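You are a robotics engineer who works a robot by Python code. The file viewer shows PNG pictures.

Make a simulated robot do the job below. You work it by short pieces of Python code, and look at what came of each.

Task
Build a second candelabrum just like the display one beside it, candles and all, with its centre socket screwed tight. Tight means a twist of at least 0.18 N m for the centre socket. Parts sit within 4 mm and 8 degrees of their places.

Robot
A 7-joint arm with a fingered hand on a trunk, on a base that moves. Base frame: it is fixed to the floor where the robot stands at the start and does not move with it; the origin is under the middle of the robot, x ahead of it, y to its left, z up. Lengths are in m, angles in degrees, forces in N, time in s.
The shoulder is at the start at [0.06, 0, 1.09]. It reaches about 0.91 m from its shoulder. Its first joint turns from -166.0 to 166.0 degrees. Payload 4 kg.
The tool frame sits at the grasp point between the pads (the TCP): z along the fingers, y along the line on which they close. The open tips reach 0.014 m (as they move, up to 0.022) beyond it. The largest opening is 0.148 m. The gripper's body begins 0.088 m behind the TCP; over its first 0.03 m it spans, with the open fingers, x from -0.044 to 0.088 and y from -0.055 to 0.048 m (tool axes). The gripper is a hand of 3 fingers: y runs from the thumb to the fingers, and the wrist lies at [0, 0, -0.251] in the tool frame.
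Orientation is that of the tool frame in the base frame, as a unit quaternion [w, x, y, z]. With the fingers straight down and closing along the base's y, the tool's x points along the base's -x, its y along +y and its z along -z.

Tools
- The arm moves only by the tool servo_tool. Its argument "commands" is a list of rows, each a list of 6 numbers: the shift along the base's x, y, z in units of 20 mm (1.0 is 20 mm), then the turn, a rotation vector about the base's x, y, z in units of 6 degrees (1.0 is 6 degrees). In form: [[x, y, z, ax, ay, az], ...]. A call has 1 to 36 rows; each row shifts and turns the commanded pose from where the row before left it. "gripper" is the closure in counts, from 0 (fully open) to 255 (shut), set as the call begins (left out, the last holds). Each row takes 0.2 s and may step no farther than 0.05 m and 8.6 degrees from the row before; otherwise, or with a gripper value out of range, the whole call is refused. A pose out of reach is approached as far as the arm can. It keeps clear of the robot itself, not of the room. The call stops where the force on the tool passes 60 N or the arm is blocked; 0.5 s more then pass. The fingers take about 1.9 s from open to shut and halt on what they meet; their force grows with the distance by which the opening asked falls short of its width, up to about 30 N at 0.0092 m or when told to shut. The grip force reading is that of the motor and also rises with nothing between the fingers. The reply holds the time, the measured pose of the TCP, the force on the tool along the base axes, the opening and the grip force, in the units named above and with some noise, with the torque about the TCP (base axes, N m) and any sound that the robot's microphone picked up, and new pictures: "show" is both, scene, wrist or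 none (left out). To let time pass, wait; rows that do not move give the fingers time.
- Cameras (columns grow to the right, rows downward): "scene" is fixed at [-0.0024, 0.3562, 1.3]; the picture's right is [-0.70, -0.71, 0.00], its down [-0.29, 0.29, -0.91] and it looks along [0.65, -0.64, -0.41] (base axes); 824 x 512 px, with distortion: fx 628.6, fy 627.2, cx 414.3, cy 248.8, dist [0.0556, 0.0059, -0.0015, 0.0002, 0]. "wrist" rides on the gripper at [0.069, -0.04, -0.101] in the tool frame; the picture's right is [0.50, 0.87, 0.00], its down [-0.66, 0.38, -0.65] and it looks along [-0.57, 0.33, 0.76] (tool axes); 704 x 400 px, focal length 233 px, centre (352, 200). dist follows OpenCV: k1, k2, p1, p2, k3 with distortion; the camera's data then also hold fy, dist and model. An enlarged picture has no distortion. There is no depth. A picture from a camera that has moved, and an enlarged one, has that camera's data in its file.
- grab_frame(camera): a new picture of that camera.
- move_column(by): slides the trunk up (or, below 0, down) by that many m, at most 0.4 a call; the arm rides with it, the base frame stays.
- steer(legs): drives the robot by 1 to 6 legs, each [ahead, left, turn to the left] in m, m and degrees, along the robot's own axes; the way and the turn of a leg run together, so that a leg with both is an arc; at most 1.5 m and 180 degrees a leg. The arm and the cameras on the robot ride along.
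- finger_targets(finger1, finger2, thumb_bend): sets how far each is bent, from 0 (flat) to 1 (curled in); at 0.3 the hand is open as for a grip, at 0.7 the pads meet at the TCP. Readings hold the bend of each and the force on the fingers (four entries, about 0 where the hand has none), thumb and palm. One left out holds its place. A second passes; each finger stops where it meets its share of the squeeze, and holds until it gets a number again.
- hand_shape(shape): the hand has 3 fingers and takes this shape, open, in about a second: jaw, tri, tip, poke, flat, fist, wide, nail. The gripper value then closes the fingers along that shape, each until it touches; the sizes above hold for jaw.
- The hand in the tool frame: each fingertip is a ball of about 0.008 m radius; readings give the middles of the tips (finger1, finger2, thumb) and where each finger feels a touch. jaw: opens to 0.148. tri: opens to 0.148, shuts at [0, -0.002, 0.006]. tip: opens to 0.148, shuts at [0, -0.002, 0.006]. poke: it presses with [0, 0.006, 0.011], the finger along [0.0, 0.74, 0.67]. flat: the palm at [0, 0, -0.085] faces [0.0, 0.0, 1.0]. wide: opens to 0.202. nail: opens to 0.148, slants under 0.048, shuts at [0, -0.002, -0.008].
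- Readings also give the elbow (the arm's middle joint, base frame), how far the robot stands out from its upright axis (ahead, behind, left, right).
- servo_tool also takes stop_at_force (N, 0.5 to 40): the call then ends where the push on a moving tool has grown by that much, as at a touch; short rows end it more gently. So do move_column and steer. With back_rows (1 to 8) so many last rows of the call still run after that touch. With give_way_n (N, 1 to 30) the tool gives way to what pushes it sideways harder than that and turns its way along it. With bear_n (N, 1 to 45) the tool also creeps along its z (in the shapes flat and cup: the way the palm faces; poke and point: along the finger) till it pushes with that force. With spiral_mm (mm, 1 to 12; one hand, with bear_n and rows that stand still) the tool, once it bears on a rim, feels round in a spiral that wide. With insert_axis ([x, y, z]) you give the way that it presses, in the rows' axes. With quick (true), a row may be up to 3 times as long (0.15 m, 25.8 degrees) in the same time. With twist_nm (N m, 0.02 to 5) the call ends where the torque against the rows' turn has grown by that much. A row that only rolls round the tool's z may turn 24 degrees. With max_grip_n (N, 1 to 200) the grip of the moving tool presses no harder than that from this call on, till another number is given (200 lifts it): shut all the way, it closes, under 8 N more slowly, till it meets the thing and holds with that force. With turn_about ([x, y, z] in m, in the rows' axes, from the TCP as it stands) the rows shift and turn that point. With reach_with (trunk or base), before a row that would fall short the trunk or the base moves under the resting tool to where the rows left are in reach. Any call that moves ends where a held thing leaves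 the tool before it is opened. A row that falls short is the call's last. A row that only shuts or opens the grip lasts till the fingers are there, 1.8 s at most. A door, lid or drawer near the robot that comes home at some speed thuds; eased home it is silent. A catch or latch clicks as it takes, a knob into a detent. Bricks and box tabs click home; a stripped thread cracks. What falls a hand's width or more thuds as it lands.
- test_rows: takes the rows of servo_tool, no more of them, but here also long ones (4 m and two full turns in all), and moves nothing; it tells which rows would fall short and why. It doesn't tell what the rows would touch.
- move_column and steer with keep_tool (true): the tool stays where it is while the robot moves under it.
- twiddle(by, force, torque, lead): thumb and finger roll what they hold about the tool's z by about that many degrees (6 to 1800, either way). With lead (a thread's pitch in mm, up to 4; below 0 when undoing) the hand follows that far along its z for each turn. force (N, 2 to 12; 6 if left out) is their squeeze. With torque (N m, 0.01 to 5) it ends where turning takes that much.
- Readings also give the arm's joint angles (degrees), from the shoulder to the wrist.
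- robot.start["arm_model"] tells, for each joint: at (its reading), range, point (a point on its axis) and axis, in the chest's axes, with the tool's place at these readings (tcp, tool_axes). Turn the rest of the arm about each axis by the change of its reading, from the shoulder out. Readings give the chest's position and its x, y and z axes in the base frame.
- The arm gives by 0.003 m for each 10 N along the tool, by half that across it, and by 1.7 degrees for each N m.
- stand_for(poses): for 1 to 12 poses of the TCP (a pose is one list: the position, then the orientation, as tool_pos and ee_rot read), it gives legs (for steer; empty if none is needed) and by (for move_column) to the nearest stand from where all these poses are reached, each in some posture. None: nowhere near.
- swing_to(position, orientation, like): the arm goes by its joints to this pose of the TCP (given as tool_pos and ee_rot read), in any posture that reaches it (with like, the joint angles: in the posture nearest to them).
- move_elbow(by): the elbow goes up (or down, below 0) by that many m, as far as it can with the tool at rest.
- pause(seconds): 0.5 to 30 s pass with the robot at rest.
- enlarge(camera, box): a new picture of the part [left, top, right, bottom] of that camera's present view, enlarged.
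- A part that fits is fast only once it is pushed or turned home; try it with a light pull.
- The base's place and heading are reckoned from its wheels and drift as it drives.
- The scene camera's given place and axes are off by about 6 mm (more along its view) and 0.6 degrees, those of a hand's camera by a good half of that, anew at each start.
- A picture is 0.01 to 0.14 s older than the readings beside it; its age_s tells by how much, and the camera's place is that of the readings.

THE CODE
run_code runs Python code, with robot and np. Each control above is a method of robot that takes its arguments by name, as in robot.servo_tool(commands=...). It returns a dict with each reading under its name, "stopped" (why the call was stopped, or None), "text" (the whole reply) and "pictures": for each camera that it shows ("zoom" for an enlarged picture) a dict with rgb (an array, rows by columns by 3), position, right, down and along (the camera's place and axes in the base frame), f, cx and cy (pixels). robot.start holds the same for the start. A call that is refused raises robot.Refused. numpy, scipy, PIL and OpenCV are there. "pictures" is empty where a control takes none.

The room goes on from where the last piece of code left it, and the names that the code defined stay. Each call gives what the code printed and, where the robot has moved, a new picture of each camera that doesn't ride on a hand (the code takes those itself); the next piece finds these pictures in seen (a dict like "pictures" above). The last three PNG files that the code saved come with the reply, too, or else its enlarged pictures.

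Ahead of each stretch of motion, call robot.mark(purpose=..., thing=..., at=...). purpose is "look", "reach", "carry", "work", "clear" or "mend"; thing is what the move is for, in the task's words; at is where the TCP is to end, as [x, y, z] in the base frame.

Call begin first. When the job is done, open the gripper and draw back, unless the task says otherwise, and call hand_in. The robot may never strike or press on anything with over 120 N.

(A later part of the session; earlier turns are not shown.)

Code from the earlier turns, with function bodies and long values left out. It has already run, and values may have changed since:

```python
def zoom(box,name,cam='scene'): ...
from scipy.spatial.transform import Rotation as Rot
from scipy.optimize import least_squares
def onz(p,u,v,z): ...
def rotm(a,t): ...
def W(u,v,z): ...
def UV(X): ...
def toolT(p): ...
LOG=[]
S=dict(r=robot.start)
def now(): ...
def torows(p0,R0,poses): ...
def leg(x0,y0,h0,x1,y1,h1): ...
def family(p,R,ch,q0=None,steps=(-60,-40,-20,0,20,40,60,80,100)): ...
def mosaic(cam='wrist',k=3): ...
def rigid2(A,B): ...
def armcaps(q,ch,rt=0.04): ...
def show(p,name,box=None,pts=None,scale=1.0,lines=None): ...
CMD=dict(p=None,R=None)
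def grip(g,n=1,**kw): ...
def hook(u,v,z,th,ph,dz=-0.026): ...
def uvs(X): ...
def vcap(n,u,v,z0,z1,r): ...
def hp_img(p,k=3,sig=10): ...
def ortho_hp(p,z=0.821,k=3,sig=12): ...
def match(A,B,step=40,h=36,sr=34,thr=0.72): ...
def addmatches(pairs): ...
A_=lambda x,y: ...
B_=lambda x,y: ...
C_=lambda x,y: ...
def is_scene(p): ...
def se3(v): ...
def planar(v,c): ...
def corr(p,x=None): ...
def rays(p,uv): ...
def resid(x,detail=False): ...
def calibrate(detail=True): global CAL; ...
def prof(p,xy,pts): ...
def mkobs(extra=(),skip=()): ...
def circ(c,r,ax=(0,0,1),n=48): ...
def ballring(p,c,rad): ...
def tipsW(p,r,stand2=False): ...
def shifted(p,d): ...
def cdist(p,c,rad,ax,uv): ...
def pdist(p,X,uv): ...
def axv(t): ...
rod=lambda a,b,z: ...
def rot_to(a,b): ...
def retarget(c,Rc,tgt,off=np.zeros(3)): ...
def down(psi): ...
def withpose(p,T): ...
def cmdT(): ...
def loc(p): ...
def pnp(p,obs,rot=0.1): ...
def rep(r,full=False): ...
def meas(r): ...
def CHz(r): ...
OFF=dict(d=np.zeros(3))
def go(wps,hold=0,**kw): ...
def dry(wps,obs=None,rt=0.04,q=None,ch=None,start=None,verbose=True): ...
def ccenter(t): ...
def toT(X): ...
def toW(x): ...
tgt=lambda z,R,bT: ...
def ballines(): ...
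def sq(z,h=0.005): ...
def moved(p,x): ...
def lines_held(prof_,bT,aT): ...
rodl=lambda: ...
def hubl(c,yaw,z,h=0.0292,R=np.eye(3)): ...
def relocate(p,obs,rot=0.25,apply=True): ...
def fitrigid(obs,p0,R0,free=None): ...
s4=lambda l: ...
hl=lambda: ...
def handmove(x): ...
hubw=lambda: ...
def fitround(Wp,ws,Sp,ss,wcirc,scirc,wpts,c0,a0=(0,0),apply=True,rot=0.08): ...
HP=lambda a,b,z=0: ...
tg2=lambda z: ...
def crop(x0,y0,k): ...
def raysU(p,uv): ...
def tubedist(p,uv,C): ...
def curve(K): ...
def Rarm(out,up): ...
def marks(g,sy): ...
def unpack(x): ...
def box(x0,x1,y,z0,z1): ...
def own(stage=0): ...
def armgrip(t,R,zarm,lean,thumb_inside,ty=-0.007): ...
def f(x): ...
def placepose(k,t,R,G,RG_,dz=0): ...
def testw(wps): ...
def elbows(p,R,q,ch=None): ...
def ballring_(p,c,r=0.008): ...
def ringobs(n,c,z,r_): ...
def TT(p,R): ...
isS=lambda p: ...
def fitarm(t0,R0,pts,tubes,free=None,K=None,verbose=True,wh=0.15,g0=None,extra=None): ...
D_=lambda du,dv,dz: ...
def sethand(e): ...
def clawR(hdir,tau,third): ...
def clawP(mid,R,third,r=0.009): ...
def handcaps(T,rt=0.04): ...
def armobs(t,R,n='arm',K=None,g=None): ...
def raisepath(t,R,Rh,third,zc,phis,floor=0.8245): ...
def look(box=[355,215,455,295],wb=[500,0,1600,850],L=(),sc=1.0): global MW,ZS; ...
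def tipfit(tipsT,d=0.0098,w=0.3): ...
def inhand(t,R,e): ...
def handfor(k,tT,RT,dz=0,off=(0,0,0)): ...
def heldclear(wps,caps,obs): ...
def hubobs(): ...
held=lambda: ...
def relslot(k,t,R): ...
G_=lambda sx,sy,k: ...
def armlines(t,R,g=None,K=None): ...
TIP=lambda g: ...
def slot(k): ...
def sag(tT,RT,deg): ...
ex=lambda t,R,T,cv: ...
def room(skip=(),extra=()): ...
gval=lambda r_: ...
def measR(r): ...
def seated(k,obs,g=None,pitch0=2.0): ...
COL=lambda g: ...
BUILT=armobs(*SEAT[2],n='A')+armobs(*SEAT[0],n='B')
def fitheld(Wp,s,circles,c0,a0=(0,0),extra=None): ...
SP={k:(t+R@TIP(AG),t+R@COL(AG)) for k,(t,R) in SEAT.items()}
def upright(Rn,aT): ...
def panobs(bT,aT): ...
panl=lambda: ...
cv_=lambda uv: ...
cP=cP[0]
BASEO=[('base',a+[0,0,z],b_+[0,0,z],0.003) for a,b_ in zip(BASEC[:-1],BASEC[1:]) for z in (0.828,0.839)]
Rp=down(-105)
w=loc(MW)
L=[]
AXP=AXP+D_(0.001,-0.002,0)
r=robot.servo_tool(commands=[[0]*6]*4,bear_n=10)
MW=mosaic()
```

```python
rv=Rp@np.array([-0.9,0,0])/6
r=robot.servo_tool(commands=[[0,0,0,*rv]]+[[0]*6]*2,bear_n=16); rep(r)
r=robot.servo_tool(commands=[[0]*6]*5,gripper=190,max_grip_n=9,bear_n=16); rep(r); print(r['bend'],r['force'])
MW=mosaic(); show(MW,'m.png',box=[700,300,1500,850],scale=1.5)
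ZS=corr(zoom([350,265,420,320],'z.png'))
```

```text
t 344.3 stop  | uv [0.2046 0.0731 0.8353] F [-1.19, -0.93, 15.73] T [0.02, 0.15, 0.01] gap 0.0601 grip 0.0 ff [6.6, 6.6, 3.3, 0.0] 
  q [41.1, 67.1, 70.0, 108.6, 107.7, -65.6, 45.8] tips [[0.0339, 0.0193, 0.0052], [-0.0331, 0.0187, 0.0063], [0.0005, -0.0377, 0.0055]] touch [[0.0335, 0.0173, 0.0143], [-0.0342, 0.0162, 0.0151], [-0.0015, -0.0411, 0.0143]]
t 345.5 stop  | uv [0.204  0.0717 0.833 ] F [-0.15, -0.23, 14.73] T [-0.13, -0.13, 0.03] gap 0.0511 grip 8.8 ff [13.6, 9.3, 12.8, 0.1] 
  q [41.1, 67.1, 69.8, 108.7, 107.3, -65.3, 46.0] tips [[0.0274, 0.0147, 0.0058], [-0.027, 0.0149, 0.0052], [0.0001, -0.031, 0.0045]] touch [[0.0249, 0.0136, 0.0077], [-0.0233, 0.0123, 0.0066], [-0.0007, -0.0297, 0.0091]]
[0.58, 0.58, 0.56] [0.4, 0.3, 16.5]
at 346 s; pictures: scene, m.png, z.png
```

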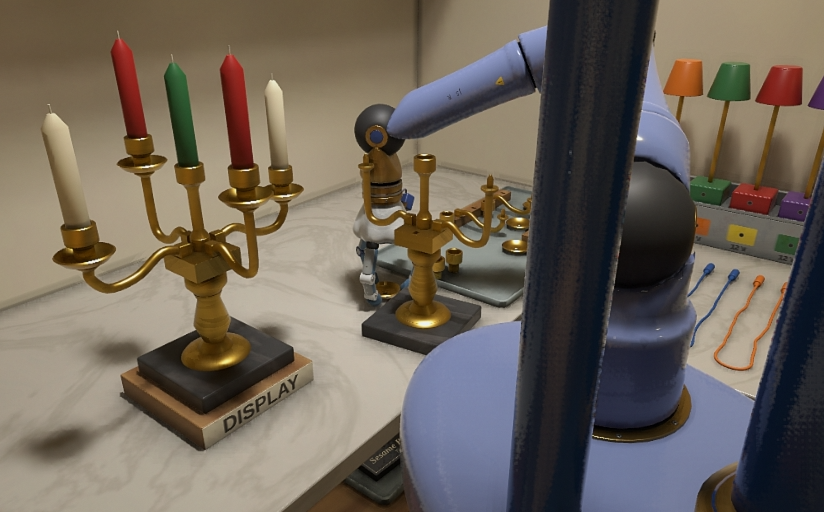

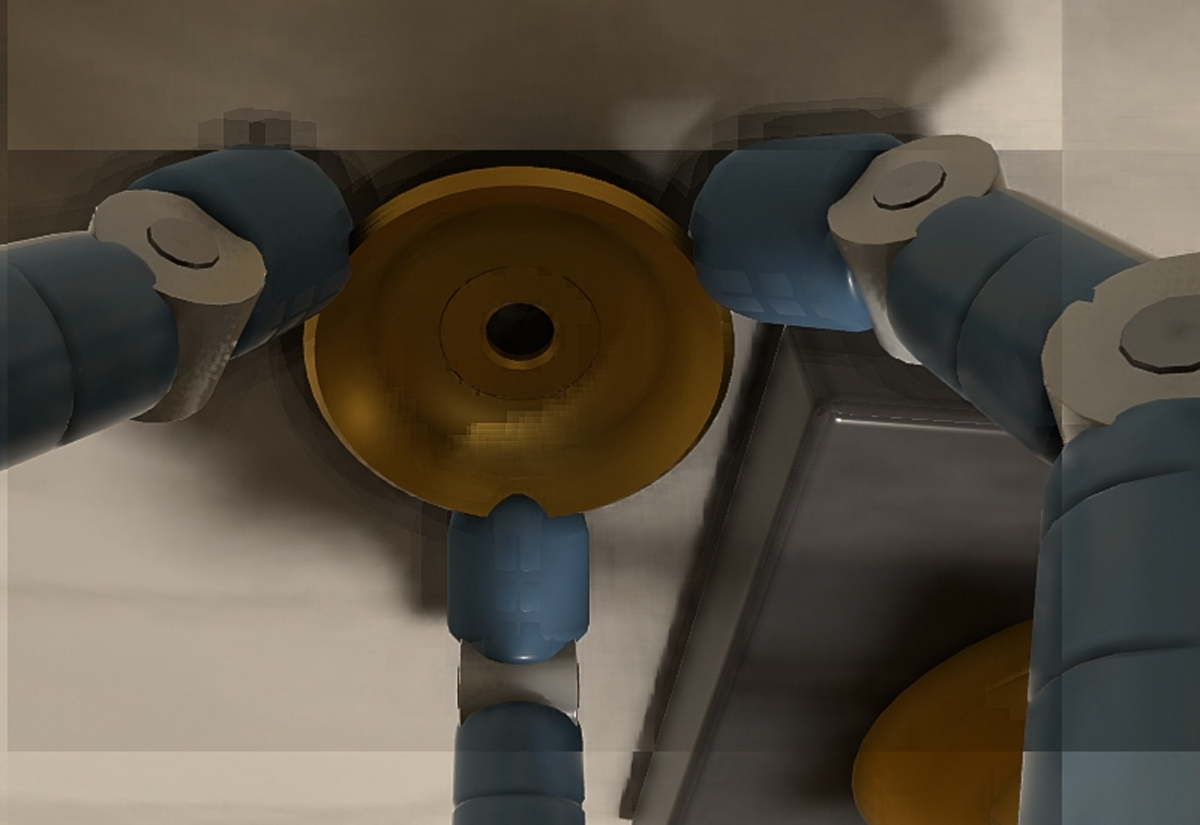

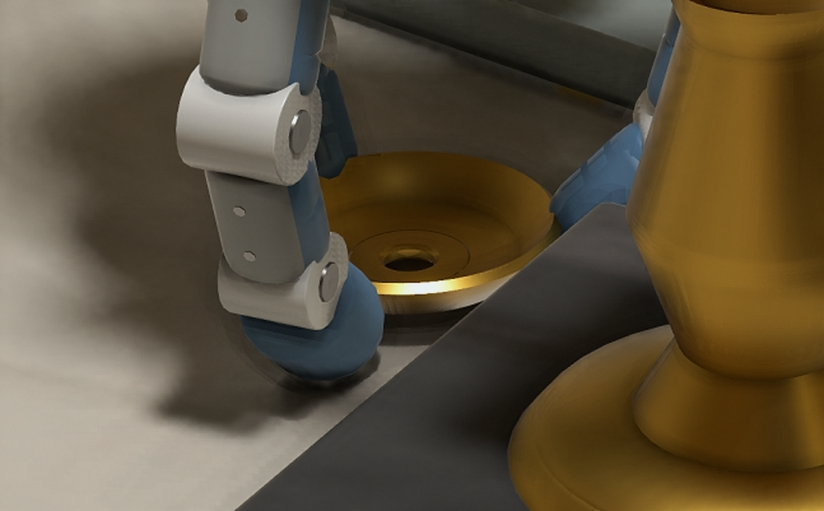

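```python
r=robot.servo_tool(commands=[[0]*6]*4,bear_n=14); rep(r); print(r['bend'],r['force'])
MW=mosaic(); show(MW,'m.png',box=[700,300,1500,850],scale=1.5)
ZS=corr(zoom([350,265,420,320],'z.png'))
```

```text
t 346.5 stop  | uv [0.2041 0.0717 0.833 ] F [-0.16, 0.53, 14.16] T [-0.14, -0.11, 0.02] gap 0.0514 grip 8.9 ff [14.3, 9.2, 12.4, 0.1] 
  q [41.0, 67.0, 69.8, 108.7, 107.3, -65.3, 46.0] tips [[0.0274, 0.0147, 0.0058], [-0.027, 0.0149, 0.0052], [0.0001, -0.031, 0.0045]] touch [[0.0253, 0.014, 0.0091], [-0.0233, 0.0131, 0.0066], [-0.0011, -0.0299, 0.0081]]
[0.58, 0.58, 0.56] [0.4, 0.4, 16.0]
at 347 s; pictures: scene, m.png, z.png
```

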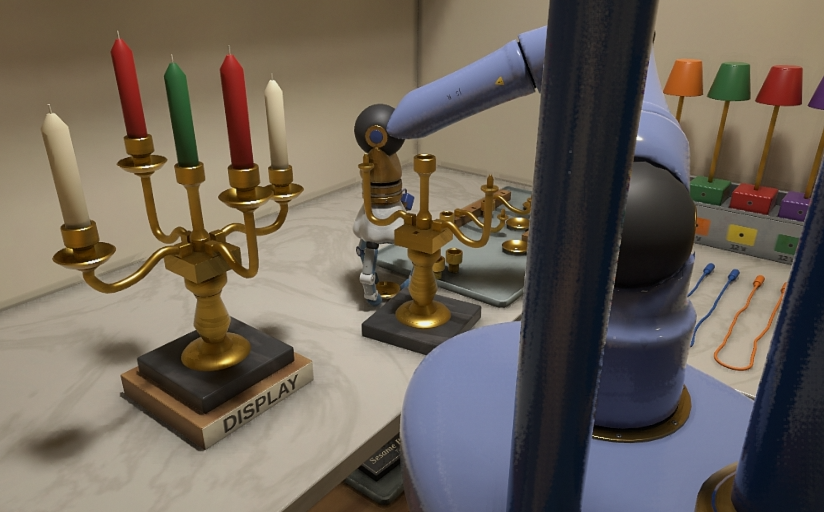

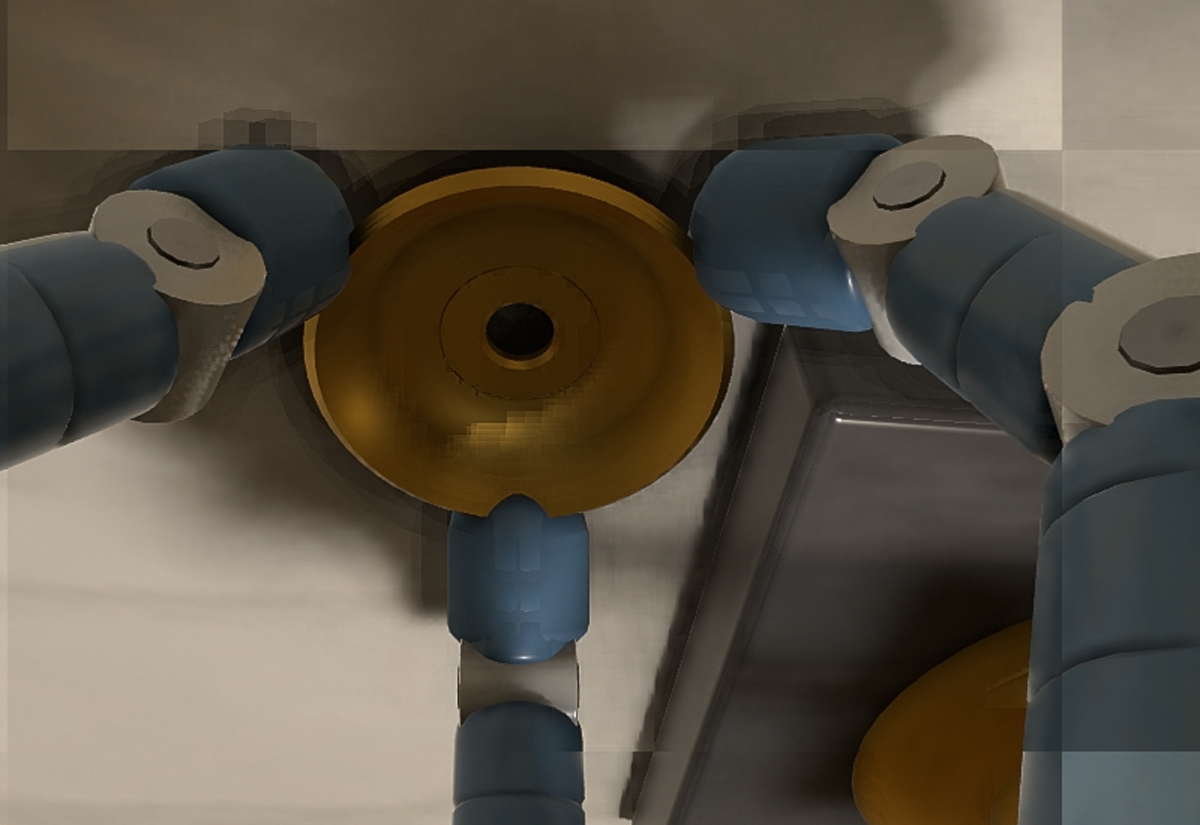

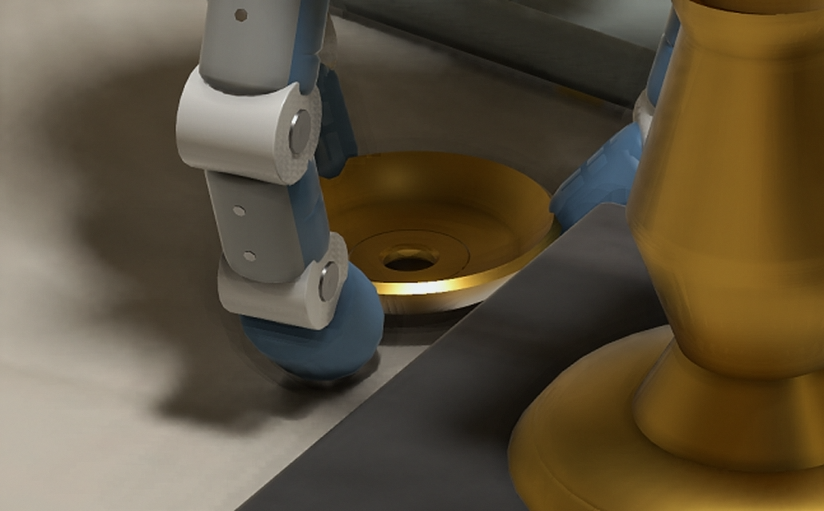

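```python
CMD['p']=meas(S['r'])+OFF['d']+np.array([0,0,-0.003]); CMD['R']=rotm(Rp@np.array([1.,0,0]),-0.9)@Rp if False else Rot.from_rotvec(np.radians(Rp@np.array([-0.9,0,0]))).as_matrix()@Rp
r=go([(CMD['p']+np.array([0,0,0.012]),CMD['R'],0.03)],hold=2); print(r['bend'])
MW=mosaic(); show(MW,'m.png',box=[700,300,1500,850],scale=1.5)
ZS=corr(zoom([350,260,420,315],'z.png'))
```

```text
t 347.6 stop  | uv [0.2036 0.0729 0.8398] F [-0.15, 0.23, 0.17] T [0.0, 0.0, 0.01] gap 0.05 grip 9.2 ff [7.4, 6.7, 7.0, 0.1] 
  q [41.4, 66.4, 70.4, 108.7, 108.6, -65.9, 45.4] tips [[0.0272, 0.0137, 0.0052], [-0.027, 0.0149, 0.0052], [0.0001, -0.031, 0.0045]] touch [[0.0234, 0.0116, 0.0041], [-0.0217, 0.0121, 0.0032], [0.0007, -0.0258, 0.0038]]
  cmd-meas mm [ 2.6 -1.2  4.8] deg [-0.28 -0.01 -0.19]
[0.58, 0.58, 0.56]
at 348 s; pictures: scene, m.png, z.png
```

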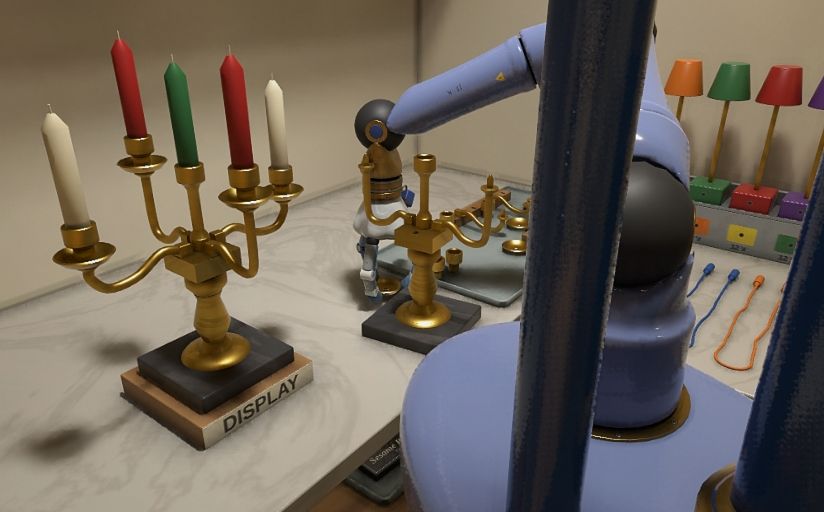

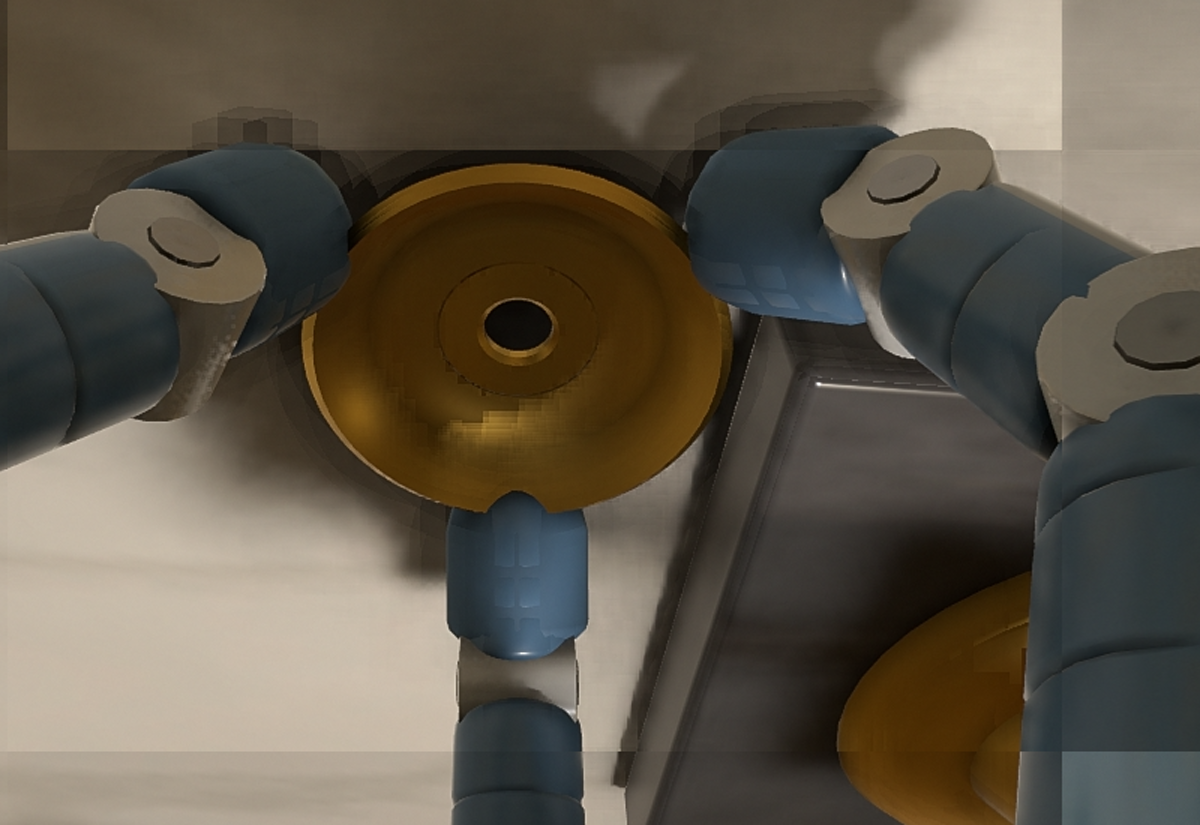

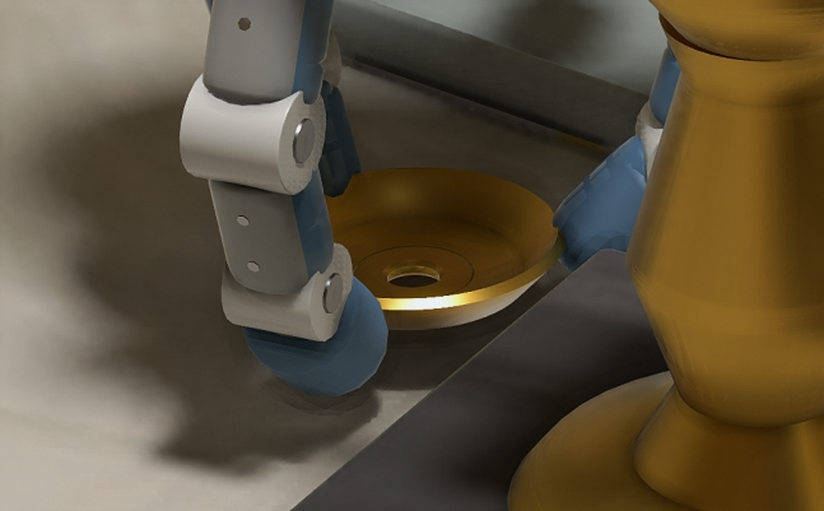

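```python
for r_,p_,R_ in LOG[-22:]:
    print(r_['time_s'],UV(p_).round(3),r_['grip_force'],[r_['finger forces'][i] for i in (0,1,4)],[t[2] for t in r_['fingertips']],[round(np.hypot(t[0],t[1]),4) for t in r_['fingertips']],r_.get('touch') and [t and t[2] for t in r_['touch']])
print(SP, [o[0] for o in BUILT])
```

```text
312.6 [0.19  0.127 1.041] 11.5 [9.9, 7.3, 12.8] [0.0054, 0.0051, 0.0049] [np.float64(0.0092), np.float64(0.0091), np.float64(0.0128)] [0.0049, 0.0059, 0.0031]
314.1 [0.189 0.128 1.04 ] 0.0 [0.0, 0.0, 0.0] [0.0054, 0.0059, 0.0057] [np.float64(0.0282), np.float64(0.0301), np.float64(0.0304)] None
318.3 [ 0.112 -0.117  0.859] 0.1 [0.0, 0.0, 0.1] [0.0059, 0.0063, 0.006] [np.float64(0.0446), np.float64(0.0438), np.float64(0.0442)] None
320.3 [ 0.114 -0.117  0.839] 0.1 [0.4, 0.1, 0.1] [0.0059, 0.0063, 0.006] [np.float64(0.0446), np.float64(0.0438), np.float64(0.0442)] [0.015, None, None]
322.1 [ 0.114 -0.116  0.839] 8.3 [6.9, 6.3, 5.7] [0.0059, 0.0055, 0.0066] [np.float64(0.0302), np.float64(0.0314), np.float64(0.0296)] [0.0047, 0.0083, 0.0045]
323.0 [ 0.114 -0.116  0.841] 7.9 [2.5, 7.3, 1.9] [0.003, 0.0026, 0.004] [np.float64(0.0172), np.float64(0.0194), np.float64(0.019)] [0.0014, 0.0124, 0.0001]
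324.7 [ 0.114 -0.116  0.851] 6.1 [0.0, 0.0, 0.0] [0.0061, 0.0058, 0.0056] [np.float64(0.0173), np.float64(0.0194), np.float64(0.0059)] None
326.8 [ 0.094 -0.098  0.852] 0.1 [0.1, 0.0, 0.1] [0.0059, 0.0065, 0.0063] [np.float64(0.0401), np.float64(0.0406), np.float64(0.041)] None
327.6 [ 0.094 -0.098  0.843] 0.0 [0.1, 0.1, 0.1] [0.0059, 0.0065, 0.0063] [np.float64(0.0401), np.float64(0.0406), np.float64(0.041)] None
328.5 [ 0.095 -0.096  0.838] 0.0 [7.3, 4.4, 2.5] [0.0059, 0.0065, 0.0063] [np.float64(0.0401), np.float64(0.0406), np.float64(0.041)] [0.0149, 0.0145, 0.0152]
329.8 [ 0.094 -0.096  0.84 ] 2.9 [5.7, 5.1, 5.7] [0.0059, 0.0059, 0.0056] [np.float64(0.0364), np.float64(0.0334), np.float64(0.028)] [0.0131, 0.0129, 0.0136]
331.0 [ 0.093 -0.098  0.852] 4.3 [3.4, 3.5, 3.4] [0.0066, 0.0067, 0.0066] [np.float64(0.0353), np.float64(0.0321), np.float64(0.0269)] [0.0044, 0.005, 0.0053]
334.6 [0.194 0.129 1.088] 0.1 [0.1, 0.0, 0.0] [0.0048, 0.0053, 0.0055] [np.float64(0.0253), np.float64(0.0226), np.float64(0.0183)] None
338.2 [0.22  0.042 0.884] 0.0 [0.0, 0.0, 0.1] [0.0059, 0.0058, 0.006] [np.float64(0.0302), np.float64(0.0302), np.float64(0.0302)] None
339.9 [0.201 0.074 0.854] 0.2 [0.0, 0.0, 0.1] [0.0051, 0.0053, 0.0055] [np.float64(0.0621), np.float64(0.0615), np.float64(0.0617)] None
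340.8 [0.203 0.072 0.836] 0.1 [0.0, 0.1, 0.0] [0.0051, 0.0053, 0.0055] [np.float64(0.0621), np.float64(0.0615), np.float64(0.0617)] None
342.5 [0.203 0.072 0.836] 0.1 [0.0, 0.0, 0.1] [0.0069, 0.0055, 0.0062] [np.float64(0.0367), np.float64(0.0364), np.float64(0.0389)] None
343.4 [0.204 0.071 0.833] 0.0 [4.8, 5.2, 1.2] [0.0052, 0.0055, 0.0055] [np.float64(0.039), np.float64(0.0379), np.float64(0.0377)] [0.0145, 0.0139, 0.0147]
344.3 [0.205 0.073 0.835] 0.0 [6.6, 6.6, 3.3] [0.0052, 0.0063, 0.0055] [np.float64(0.039), np.float64(0.038), np.float64(0.0377)] [0.0143, 0.0151, 0.0143]
345.5 [0.204 0.072 0.833] 8.8 [13.6, 9.3, 12.8] [0.0058, 0.0052, 0.0045] [np.float64(0.0311), np.float64(0.0308), np.float64(0.031)] [0.0077, 0.0066, 0.0091]
346.5 [0.204 0.072 0.833] 8.9 [14.3, 9.2, 12.4] [0.0058, 0.0052, 0.0045] [np.float64(0.0311), np.float64(0.0308), np.float64(0.031)] [0.0091, 0.0066, 0.0081]
347.6 [0.204 0.073 0.84 ] 9.2 [7.4, 6.7, 7.0] [0.0052, 0.0052, 0.0045] [np.float64(0.0305), np.float64(0.0308), np.float64(0.031)] [0.0041, 0.0032, 0.0038]
{0: (array([ 0.6428, -0.1759,  1.067 ]), array([ 0.643 , -0.1761,  1.0497])), 2: (array([ 0.4659, -0.2242,  1.0673]), array([ 0.4654, -0.224 ,  1.05  ]))} ['A', 'A', 'A', 'A', 'A', 'A', 'A', 'A', 'A', 'A', 'A', 'A', 'Acollar', 'Acollar', 'Acollar', 'Acollar', 'Acollar', 'Acollar', 'Acollar', 'Acollar', 'Ablk', 'B', 'B', 'B', 'B', 'B', 'B', 'B', 'B', 'B', 'B', 'B', 'B', 'Bcollar', 'Bcollar', 'Bcollar', 'Bcollar', 'Bcollar', 'Bcollar', 'Bcollar', 'Bcollar', 'Bblk']
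at 348 s; pictures: none, as the robot has not moved
```

```python
def rimfit(Wp,pts,hole,c0=(0,0,0.0035)):
    "pts: outer rim pixels (mosaic), hole: pixels of the hole's upper edge; returns rim centre and up axis in tool frame"
    w=withpose(Wp,np.eye(4)); ax=lambda a:-axv(a)
    def f(x):
        o=[cdist(w,x[:3],0.0264,ax(x[3:5]),pts)]
        if len(hole): o.append(cdist(w,x[:3]-ax(x[3:5])*x[5],0.0111,ax(x[3:5]),hole))
        o.append([(x[5]-0.005)*0.3]); o.append(x[3:5]*0.002)
        return np.concatenate(o)*1000
    r=least_squares(f,np.r_[c0,0,0,0.005],x_scale=0.001); print('rim centre',r.x[:3].round(4),'tilt',np.degrees(r.x[3:5]).round(1),'depth',r.x[5].round(4),r.fun.round(1)); return r.x[:3],ax(r.x[3:5])
cv_=lambda l,box=(700,300),s=1.5:np.array(l,float)/s+np.array(box)
rim=cv_([(520,162),(440,174),(385,200),(600,176),(660,208),(301,340),(310,390),(350,455),(420,497),(620,496),(690,445),(726,385),(733,340)])
ring=cv_([(519,263),(439,328),(598,328),(519,396),(462,282),(576,282),(465,378),(574,378)])
cT,aT=rimfit(MW,rim,ring)
Rb=upright(Rp,aT)
hov=SP[0][0]+np.array([0,0,0.010+0.008])-Rb@cT
wps=[(W(0.228,0.035,0.872),Rp,0.08,0.02),(W(0.228,0.04,1.10),Rp,0.16,0.04),(hov,Rb,0.08)]
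print(UV(hov)); dry(wps,room(),rt=0.031); heldclear(wps,panobs(cT-aT*0.008,aT),room())
```

```text
rim centre [-0.0001  0.0002  0.0043] tilt [-1.  -0.2] depth 0.0066 [ 0.2  0.2  0.1  0.2  0.   0.2  0.2  0.4  0.   0.2  0.   0.1  0.1 -0.7 -0.9 -0.8 -0.6 -0.8 -0.6 -0.8 -0.6  0.5 -0.  -0. ]
[0.1902 0.1255 1.0892]
rows 18 ikerr 0.0000 clear 0.0102 ('f2', 'B') q_end [ 47.  45.  95. 100. 135. -88.  40.] elbow [-0.112  0.015  1.332] margin [117.  52.  52.  41.  29.  23. 129.] maxstep 3.0
 test: every row is in reach
 held clear (np.float64(0.0082), 'pan', 'B')
at 348 s; pictures: scene
```

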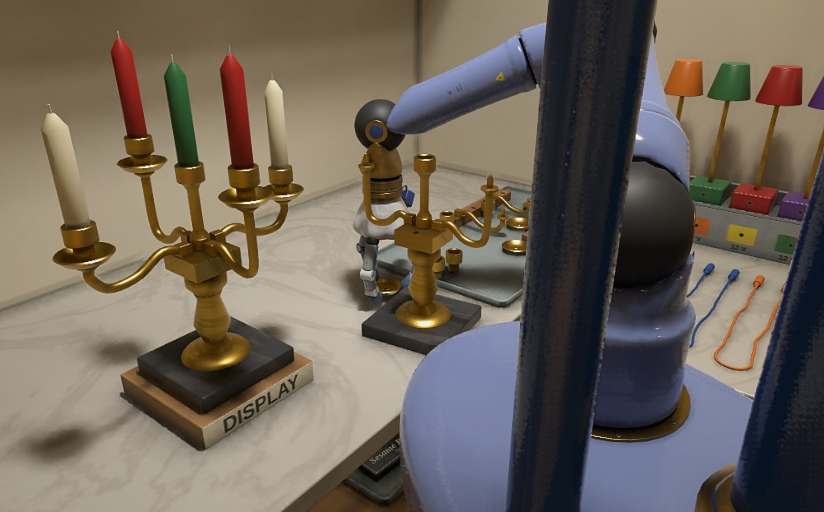

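```python
robot.mark(purpose='carry',thing='drip pan to the back high arm',at=[float(x) for x in hov])
M0=MW
r=go([(W(0.228,0.036,0.872),Rp,0.08,0.02)]); print(r['bend'])
MW=mosaic(); show(MW,'m.png',box=[700,300,1500,850],scale=1.5,lines=None)
show(withpose(MW,np.eye(4)),'m.png',box=[700,300,1500,850],scale=1.5,lines=[circ(cT,0.0264,aT)])
```

```text
t 348.9 stop  | uv [0.2254 0.036  0.8683] F [-0.2, -0.3, 0.3] T [-0.04, 0.01, -0.02] gap 0.05 grip 8.4 ff [7.3, 6.6, 7.0, 0.0] 
  q [42.2, 65.7, 72.2, 101.3, 112.0, -69.4, 37.5] tips [[0.0272, 0.0137, 0.0052], [-0.0269, 0.0134, 0.0044], [0.0001, -0.031, 0.0045]] touch [[0.0235, 0.0123, 0.0032], [-0.0222, 0.0116, 0.0025], [0.0004, -0.0261, 0.0028]]
  cmd-meas mm [3.1 0.7 4.5] deg [-0.04  0.12 -0.11]
[0.58, 0.58, 0.56]
at 349 s; pictures: scene, m.png
```

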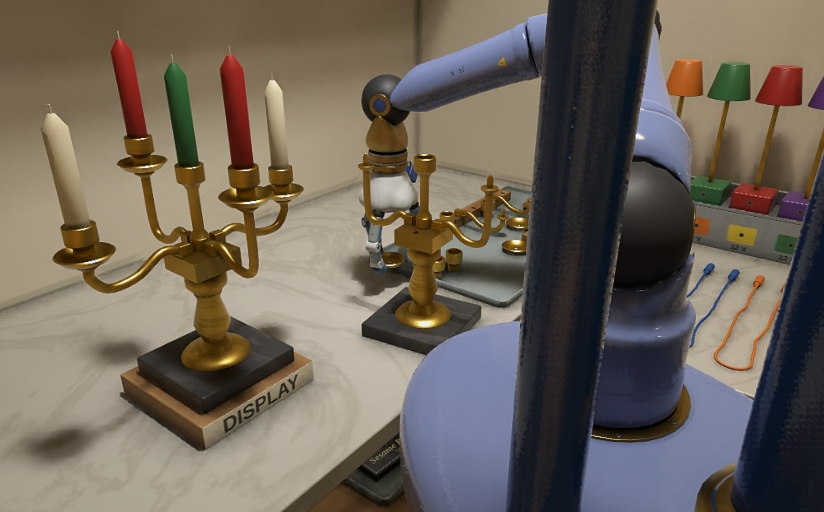

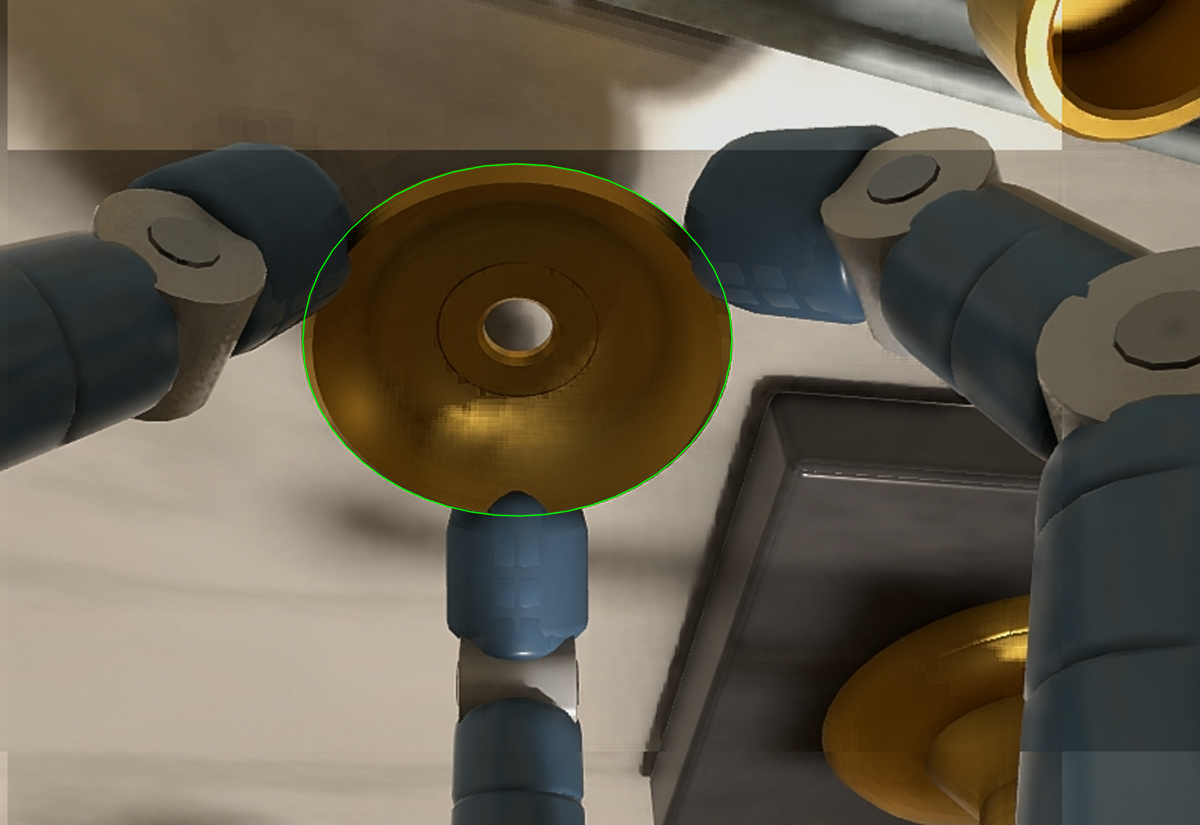

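```python
OFF['d']=np.array([0.0021,-0.0006,0.0021]); CMD['p']=meas(S['r'])+OFF['d']
r=go([(W(0.228,0.04,1.10),Rp,0.18,0.04),(hov,Rb,0.08)])
MW,ZS=look(box=[335,110,415,180],wb=[700,300,1500,850],sc=1.5,L=[circ(toW(cT),0.0264),circ(SP[0][1],0.0111),np.array([SP[0][1],SP[0][0]])])
```

```text
t 351.5 stop stopped in row 11: the held thing left the tool; the commanded pose is now the measured on | uv [0.214  0.0705 1.094 ] F [-0.5, -0.5, -0.5] T [0.0, 0.0, 0.02] gap 0.0369 grip 0.1 ff [0.0, 0.1, 0.0, 0.1] 
  q [45.1, 48.3, 91.1, 90.3, 131.5, -91.0, 32.3] tips [[0.0234, 0.0123, 0.0058], [-0.0231, 0.0131, 0.006], [-0.0005, -0.0271, 0.0062]] touch None
  extra {'heard': 'thud'}
  stopped at [0.2152 0.0689 1.0955] short of the end by mm [-33.   52.3  -6.3]
at 352 s; pictures: scene, m.png, z.png
```

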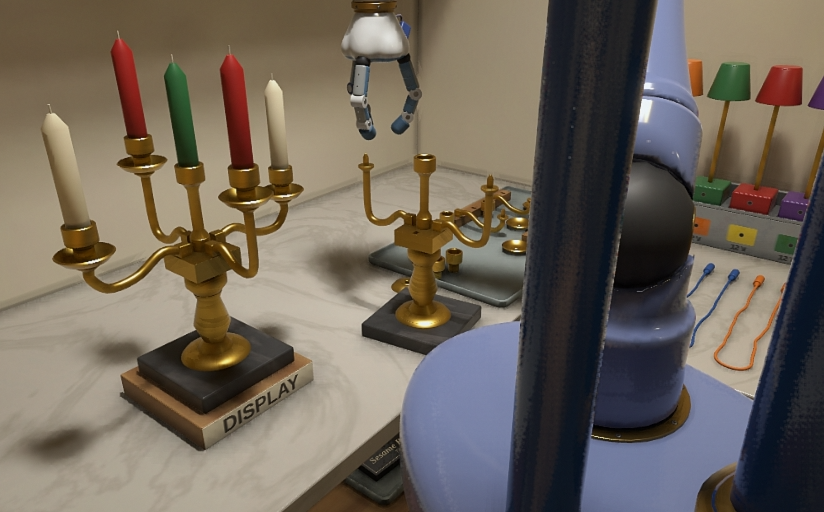

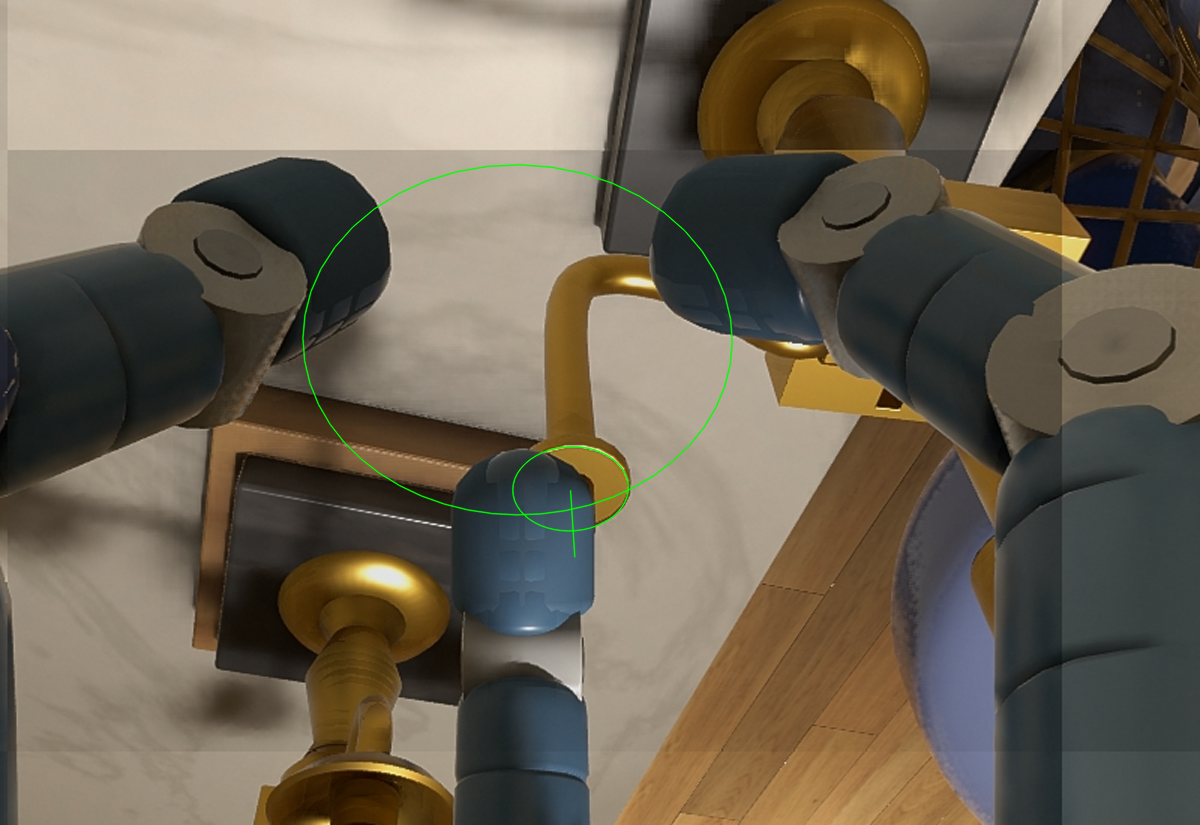

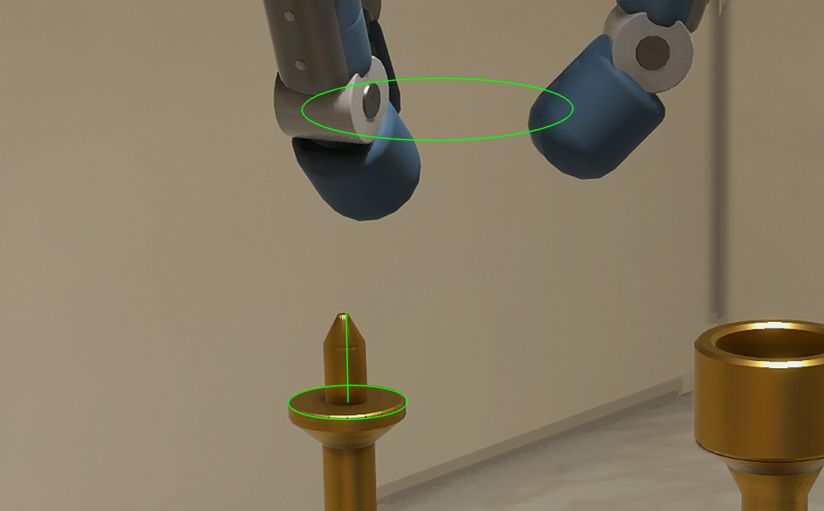

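```python
print(S['r']['text'][:400])
show(loc(MW),'m.png',scale=0.7)
ZS=corr(zoom([360,255,450,320],'z.png'))
for r_,p_,R_ in LOG:
    t=r_.get('touch')
    if t and all(t[i] is not None for i in range(3)) and min(r_['finger forces'][i] for i in (0,1,4))>2:
        tp=np.array(r_['fingertips']); tt=np.array(t[:3]); 
        print(r_['time_s'],r_['shape'],UV(p_).round(3),[r_['finger forces'][i] for i in (0,1,4)],'r',(np.hypot(tp[:,0],tp[:,1])*1000).round(1),'dz',((tt[:,2]-tp[:,2])*1000).round(1),'dr',((np.hypot(tt[:,0],tt[:,1])-np.hypot(tp[:,0],tp[:,1]))*1000).round(1))
```

```text
time_s: 351.5
tool_pos: [0.6744, -0.2276, 1.0938]
ee_rot: [-0.004, -0.664, 0.747, 0.0]
force: [-0.5, -0.5, -0.5]
wrist_torque: [0.0, 0.0, 0.02]
finger_gap: 0.0369
grip_force: 0.1
shape: tip
bend: [0.6, 0.6, 0.6]
finger forces: [0.0, 0.1, 0.0, 0.1, 0.0, 0.1]
fingertips: [[0.0234, 0.0123, 0.0058], [-0.0231, 0.0131, 0.006], [-0.0005, -0.0271, 0.0062]]
joint angles: [45.1, 48.3, 91.1, 90.3, 131.5, -91
13.0 jaw [0.515 0.316 0.945] [21.7, 24.8, 27.7] r [ 8.9 11.5  7.5] dz [-3.8  2.2 -1.6] dr [-2.2 -4.4 -3.9]
19.2 jaw [0.509 0.307 0.945] [4.7, 3.1, 4.1] r [ 7.5 16.  15.2] dz [2.7 9.6 2.2] dr [-2.5 -1.7 -6.5]
45.5 jaw [ 0.27  -0.459  0.873] [9.5, 10.5, 12.7] r [22.4 27.2 26. ] dz [-2.6  1.1  1.2] dr [-5.3 -4.9 -5.5]
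50.4 jaw [0.102 0.104 1.053] [5.0, 10.5, 13.8] r [21.3 26.7 26.2] dz [-2.1  2.   1.2] dr [-5.6 -4.  -4.9]
52.1 jaw [0.099 0.105 1.033] [4.9, 10.5, 13.7] r [21.3 26.7 26.2] dz [-1.7  1.4  0.6] dr [-5.3 -3.4 -4. ]
53.7 jaw [0.099 0.106 1.016] [5.0, 10.2, 13.9] r [21.3 26.7 26.2] dz [-2.3  1.1  0.8] dr [-6.4 -3.9 -4.3]
55.7 jaw [0.097 0.107 0.912] [5.2, 10.2, 13.1] r [21.3 26.7 26.2] dz [-1.7  1.3  1.1] dr [-5.8 -3.9 -4.5]
57.3 jaw [0.098 0.106 0.902] [5.2, 11.0, 14.0] r [21.3 26.7 26.2] dz [-1.5  1.2  0.9] dr [-6.  -5.6 -3.8]
64.6 jaw [ 0.102 -0.032  0.846] [8.5, 9.1, 9.5] r [28.  30.  24.1] dz [ 0.5 -0.4  0.6] dr [-4.4 -4.8 -6.6]
67.5 jaw [0.1   0.115 1.003] [9.8, 9.8, 7.6] r [28.3 30.  23.1] dz [-1.   0.2  0.6] dr [-5.6 -5.8 -5.6]
68.9 jaw [0.095 0.117 1.004] [10.6, 10.6, 7.4] r [29.2 30.  22.9] dz [-0.2 -0.7  0.8] dr [-5.3 -5.8 -4.5]
70.4 jaw [0.096 0.116 0.992] [11.3, 11.1, 7.0] r [28.2 30.  22.9] dz [-0.3 -0.1 -2.7] dr [-4.3 -5.  -5.9]
73.0 jaw [0.096 0.116 0.942] [11.7, 10.9, 5.9] r [27.6 30.  24.1] dz [ 0.3  0.5 -3.6] dr [-4.2 -5.9 -5.1]
82.6 jaw [ 0.247 -0.127  0.843] [19.7, 19.2, 9.9] r [37.7 36.9 29.3] dz [-0.2  0.1 -0.1] dr [-3.3 -3.3 -4.8]
89.2 fingers [ 0.22  -0.147  0.843] [7.7, 8.1, 19.0] r [30.7 31.7 53.9] dz [ 0.3  0.2 -2.7] dr [-3.2 -2.9 -3.9]
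90.0 fingers [ 0.22  -0.147  0.843] [7.9, 8.3, 19.5] r [30.7 31.3 53.9] dz [ 0.4  0.6 -2.6] dr [-3.6 -2.5 -4.4]
91.4 fingers [ 0.22  -0.149  0.861] [7.8, 8.0, 15.9] r [29.4 31.3 53.9] dz [ 0.2  2.  -6.8] dr [-1.5 -2.5 -5.4]
94.7 fingers [0.102 0.093 1.018] [7.8, 8.2, 16.0] r [29.4 31.3 53.9] dz [ 0.3  1.6 -6.9] dr [-2.1 -3.1 -4.6]
97.6 fingers [0.101 0.094 0.99 ] [7.9, 8.3, 16.2] r [30.1 31.6 53.9] dz [ 1.   0.7 -6.6] dr [-3.3 -2.8 -5.4]
99.3 fingers [0.101 0.095 0.972] [8.2, 8.4, 16.4] r [30.1 31.3 53.9] dz [ 1.6  1.7 -8.2] dr [-2.2 -2.3 -5.1]
106.6 tip [ 0.067 -0.186  0.917] [9.6, 9.0, 9.3] r [19.4 22.3 18.3] dz [-0.7 -0.1  0.2] dr [-4.7 -5.4 -6.4]
110.2 tip [0.1   0.118 1.091] [9.6, 8.7, 8.7] r [19.4 22.3 18.3] dz [0.4 0.3 0.5] dr [-4.8 -5.4 -7. ]
112.9 tip [0.098 0.116 1.073] [8.7, 9.0, 9.1] r [19.4 21.  18.6] dz [-0.4 -0.2 -0.3] dr [-5.2 -4.3 -5.8]
230.4 tip [0.099 0.113 1.069] [15.0, 14.7, 14.2] r [20.4 19.8 17.7] dz [-0.2  0.5  0. ] dr [-5.9 -4.9 -4.4]
234.2 tip [0.097 0.111 1.069] [29.7, 26.1, 22.0] r [20.4 18.8 16.5] dz [-0.6  0.   0.3] dr [-4.3 -4.6 -4.6]
235.4 tip [0.096 0.111 1.068] [30.7, 27.7, 19.8] r [20.4 19.3 16.5] dz [-0.7 -0.9 -0.1] dr [-4.  -5.  -5.8]
267.6 tip [ 0.224 -0.003  0.895] [6.9, 6.1, 7.6] r [16.5  6.3  7.5] dz [-1.3 -0.7 -0.4] dr [-6.1 -3.5 -5.3]
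270.1 tip [ 0.217 -0.022  0.934] [11.6, 8.6, 9.7] r [16.5  5.5  6.3] dz [-1.3  0.8 -2.6] dr [-4.6 -2.9 -3.1]
273.5 tip [0.007 0.112 1.073] [13.1, 8.4, 9.3] r [16.5  4.7  6.3] dz [-1.4  0.3 -2.9] dr [-5.3 -2.5 -2.7]
275.2 tip [0.004 0.111 1.059] [13.2, 8.5, 9.9] r [16.9  4.7  6.3] dz [ 0.1  0.1 -2.7] dr [-5.1 -2.6 -3.1]
276.5 tip [0.005 0.111 1.054] [13.3, 8.9, 8.7] r [16.7  5.5  6.4] dz [ 0.3  0.9 -1.8] dr [-5.7 -2.7 -2.6]
278.0 tip [0.002 0.11  1.046] [13.2, 8.3, 8.5] r [16.9  5.6  5.6] dz [-0.1  0.5 -1.3] dr [-5.1 -1.9 -2.3]
279.8 tip [0.005 0.109 1.039] [13.3, 8.4, 8.5] r [16.9  5.2  5.6] dz [-0.5  0.2 -2.6] dr [-4.9 -1.7 -3.5]
293.7 tip [ 0.052 -0.039  0.896] [9.3, 9.1, 10.6] r [10.3  8.4 13.1] dz [-0.5 -1.6  1.2] dr [-6.3 -4.8 -5. ]
298.6 tip [0.196 0.126 1.074] [9.6, 8.5, 12.3] r [ 9.2  8.1 12.9] dz [-0.4 -0.3 -2.1] dr [-5.2 -4.8 -2.8]
299.6 tip [0.19  0.128 1.064] [9.4, 8.5, 12.7] r [ 9.2  8.1 12.9] dz [ 0.4 -0.8 -1.8] dr [-4.7 -5.4 -3.3]
301.0 tip [0.192 0.127 1.058] [8.9, 8.1, 12.6] r [ 9.2  8.1 12.9] dz [ 0.1  0.7 -1.2] dr [-5.5 -4.5 -5.2]
302.0 tip [0.192 0.126 1.057] [9.4, 8.9, 12.7] r [ 9.2  9.  13.2] dz [-0.7  0.  -0.1] dr [-5.3 -5.2 -5.5]
303.9 tip [0.193 0.128 1.052] [9.1, 7.7, 12.4] r [ 9.2  7.6 12.7] dz [-0.5 -0.3 -0.6] dr [-5.4 -4.5 -4.7]
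306.2 tip [0.191 0.128 1.043] [10.0, 7.7, 13.6] r [ 9.2  7.6 12.8] dz [-0.1 -1.  -1.2] dr [-5.5 -4.5 -4.9]
307.8 tip [0.19  0.126 1.042] [10.6, 8.0, 13.7] r [ 9.2  9.1 12.8] dz [-0.3  0.2 -1. ] dr [-4.9 -4.8 -4.4]
309.6 tip [0.191 0.127 1.041] [10.2, 7.0, 12.9] r [ 9.2  9.1 12.8] dz [-0.4  1.  -0.8] dr [-5.4 -6.2 -3.6]
312.6 tip [0.19  0.127 1.041] [9.9, 7.3, 12.8] r [ 9.2  9.1 12.8] dz [-0.5  0.8 -1.8] dr [-5.6 -5.4 -3.9]
322.1 tip [ 0.114 -0.116  0.839] [6.9, 6.3, 5.7] r [30.2 31.4 29.6] dz [-1.2  2.8 -2.1] dr [-5.4 -4.7 -4.9]
328.5 tip [ 0.095 -0.096  0.838] [7.3, 4.4, 2.5] r [40.1 40.6 41. ] dz [9.  8.  8.9] dr [-0.3  0.5  2.6]
329.8 tip [ 0.094 -0.096  0.84 ] [5.7, 5.1, 5.7] r [36.4 33.4 28. ] dz [7.2 7.  8. ] dr [-1.4 -2.2  1.2]
331.0 tip [ 0.093 -0.098  0.852] [3.4, 3.5, 3.4] r [35.3 32.1 26.9] dz [-2.2 -1.7 -1.3] dr [-5.7 -5.6 -6.1]
344.3 tip [0.205 0.073 0.835] [6.6, 6.6, 3.3] r [39.  38.  37.7] dz [9.1 8.8 8.8] dr [-1.3 -0.2  3.4]
345.5 tip [0.204 0.072 0.833] [13.6, 9.3, 12.8] r [31.1 30.8 31. ] dz [1.9 1.4 4.6] dr [-2.7 -4.5 -1.3]
346.5 tip [0.204 0.072 0.833] [14.3, 9.2, 12.4] r [31.1 30.8 31. ] dz [3.3 1.4 3.6] dr [-2.2 -4.1 -1.1]
347.6 tip [0.204 0.073 0.84 ] [7.4, 6.7, 7.0] r [30.5 30.8 31. ] dz [-1.1 -2.  -0.7] dr [-4.3 -6.  -5.2]
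348.9 tip [0.225 0.036 0.868] [7.3, 6.6, 7.0] r [30.5 30.1 31. ] dz [-2.  -1.9 -1.7] dr [-3.9 -5.  -4.9]
at 352 s; pictures: m.png, z.png
```

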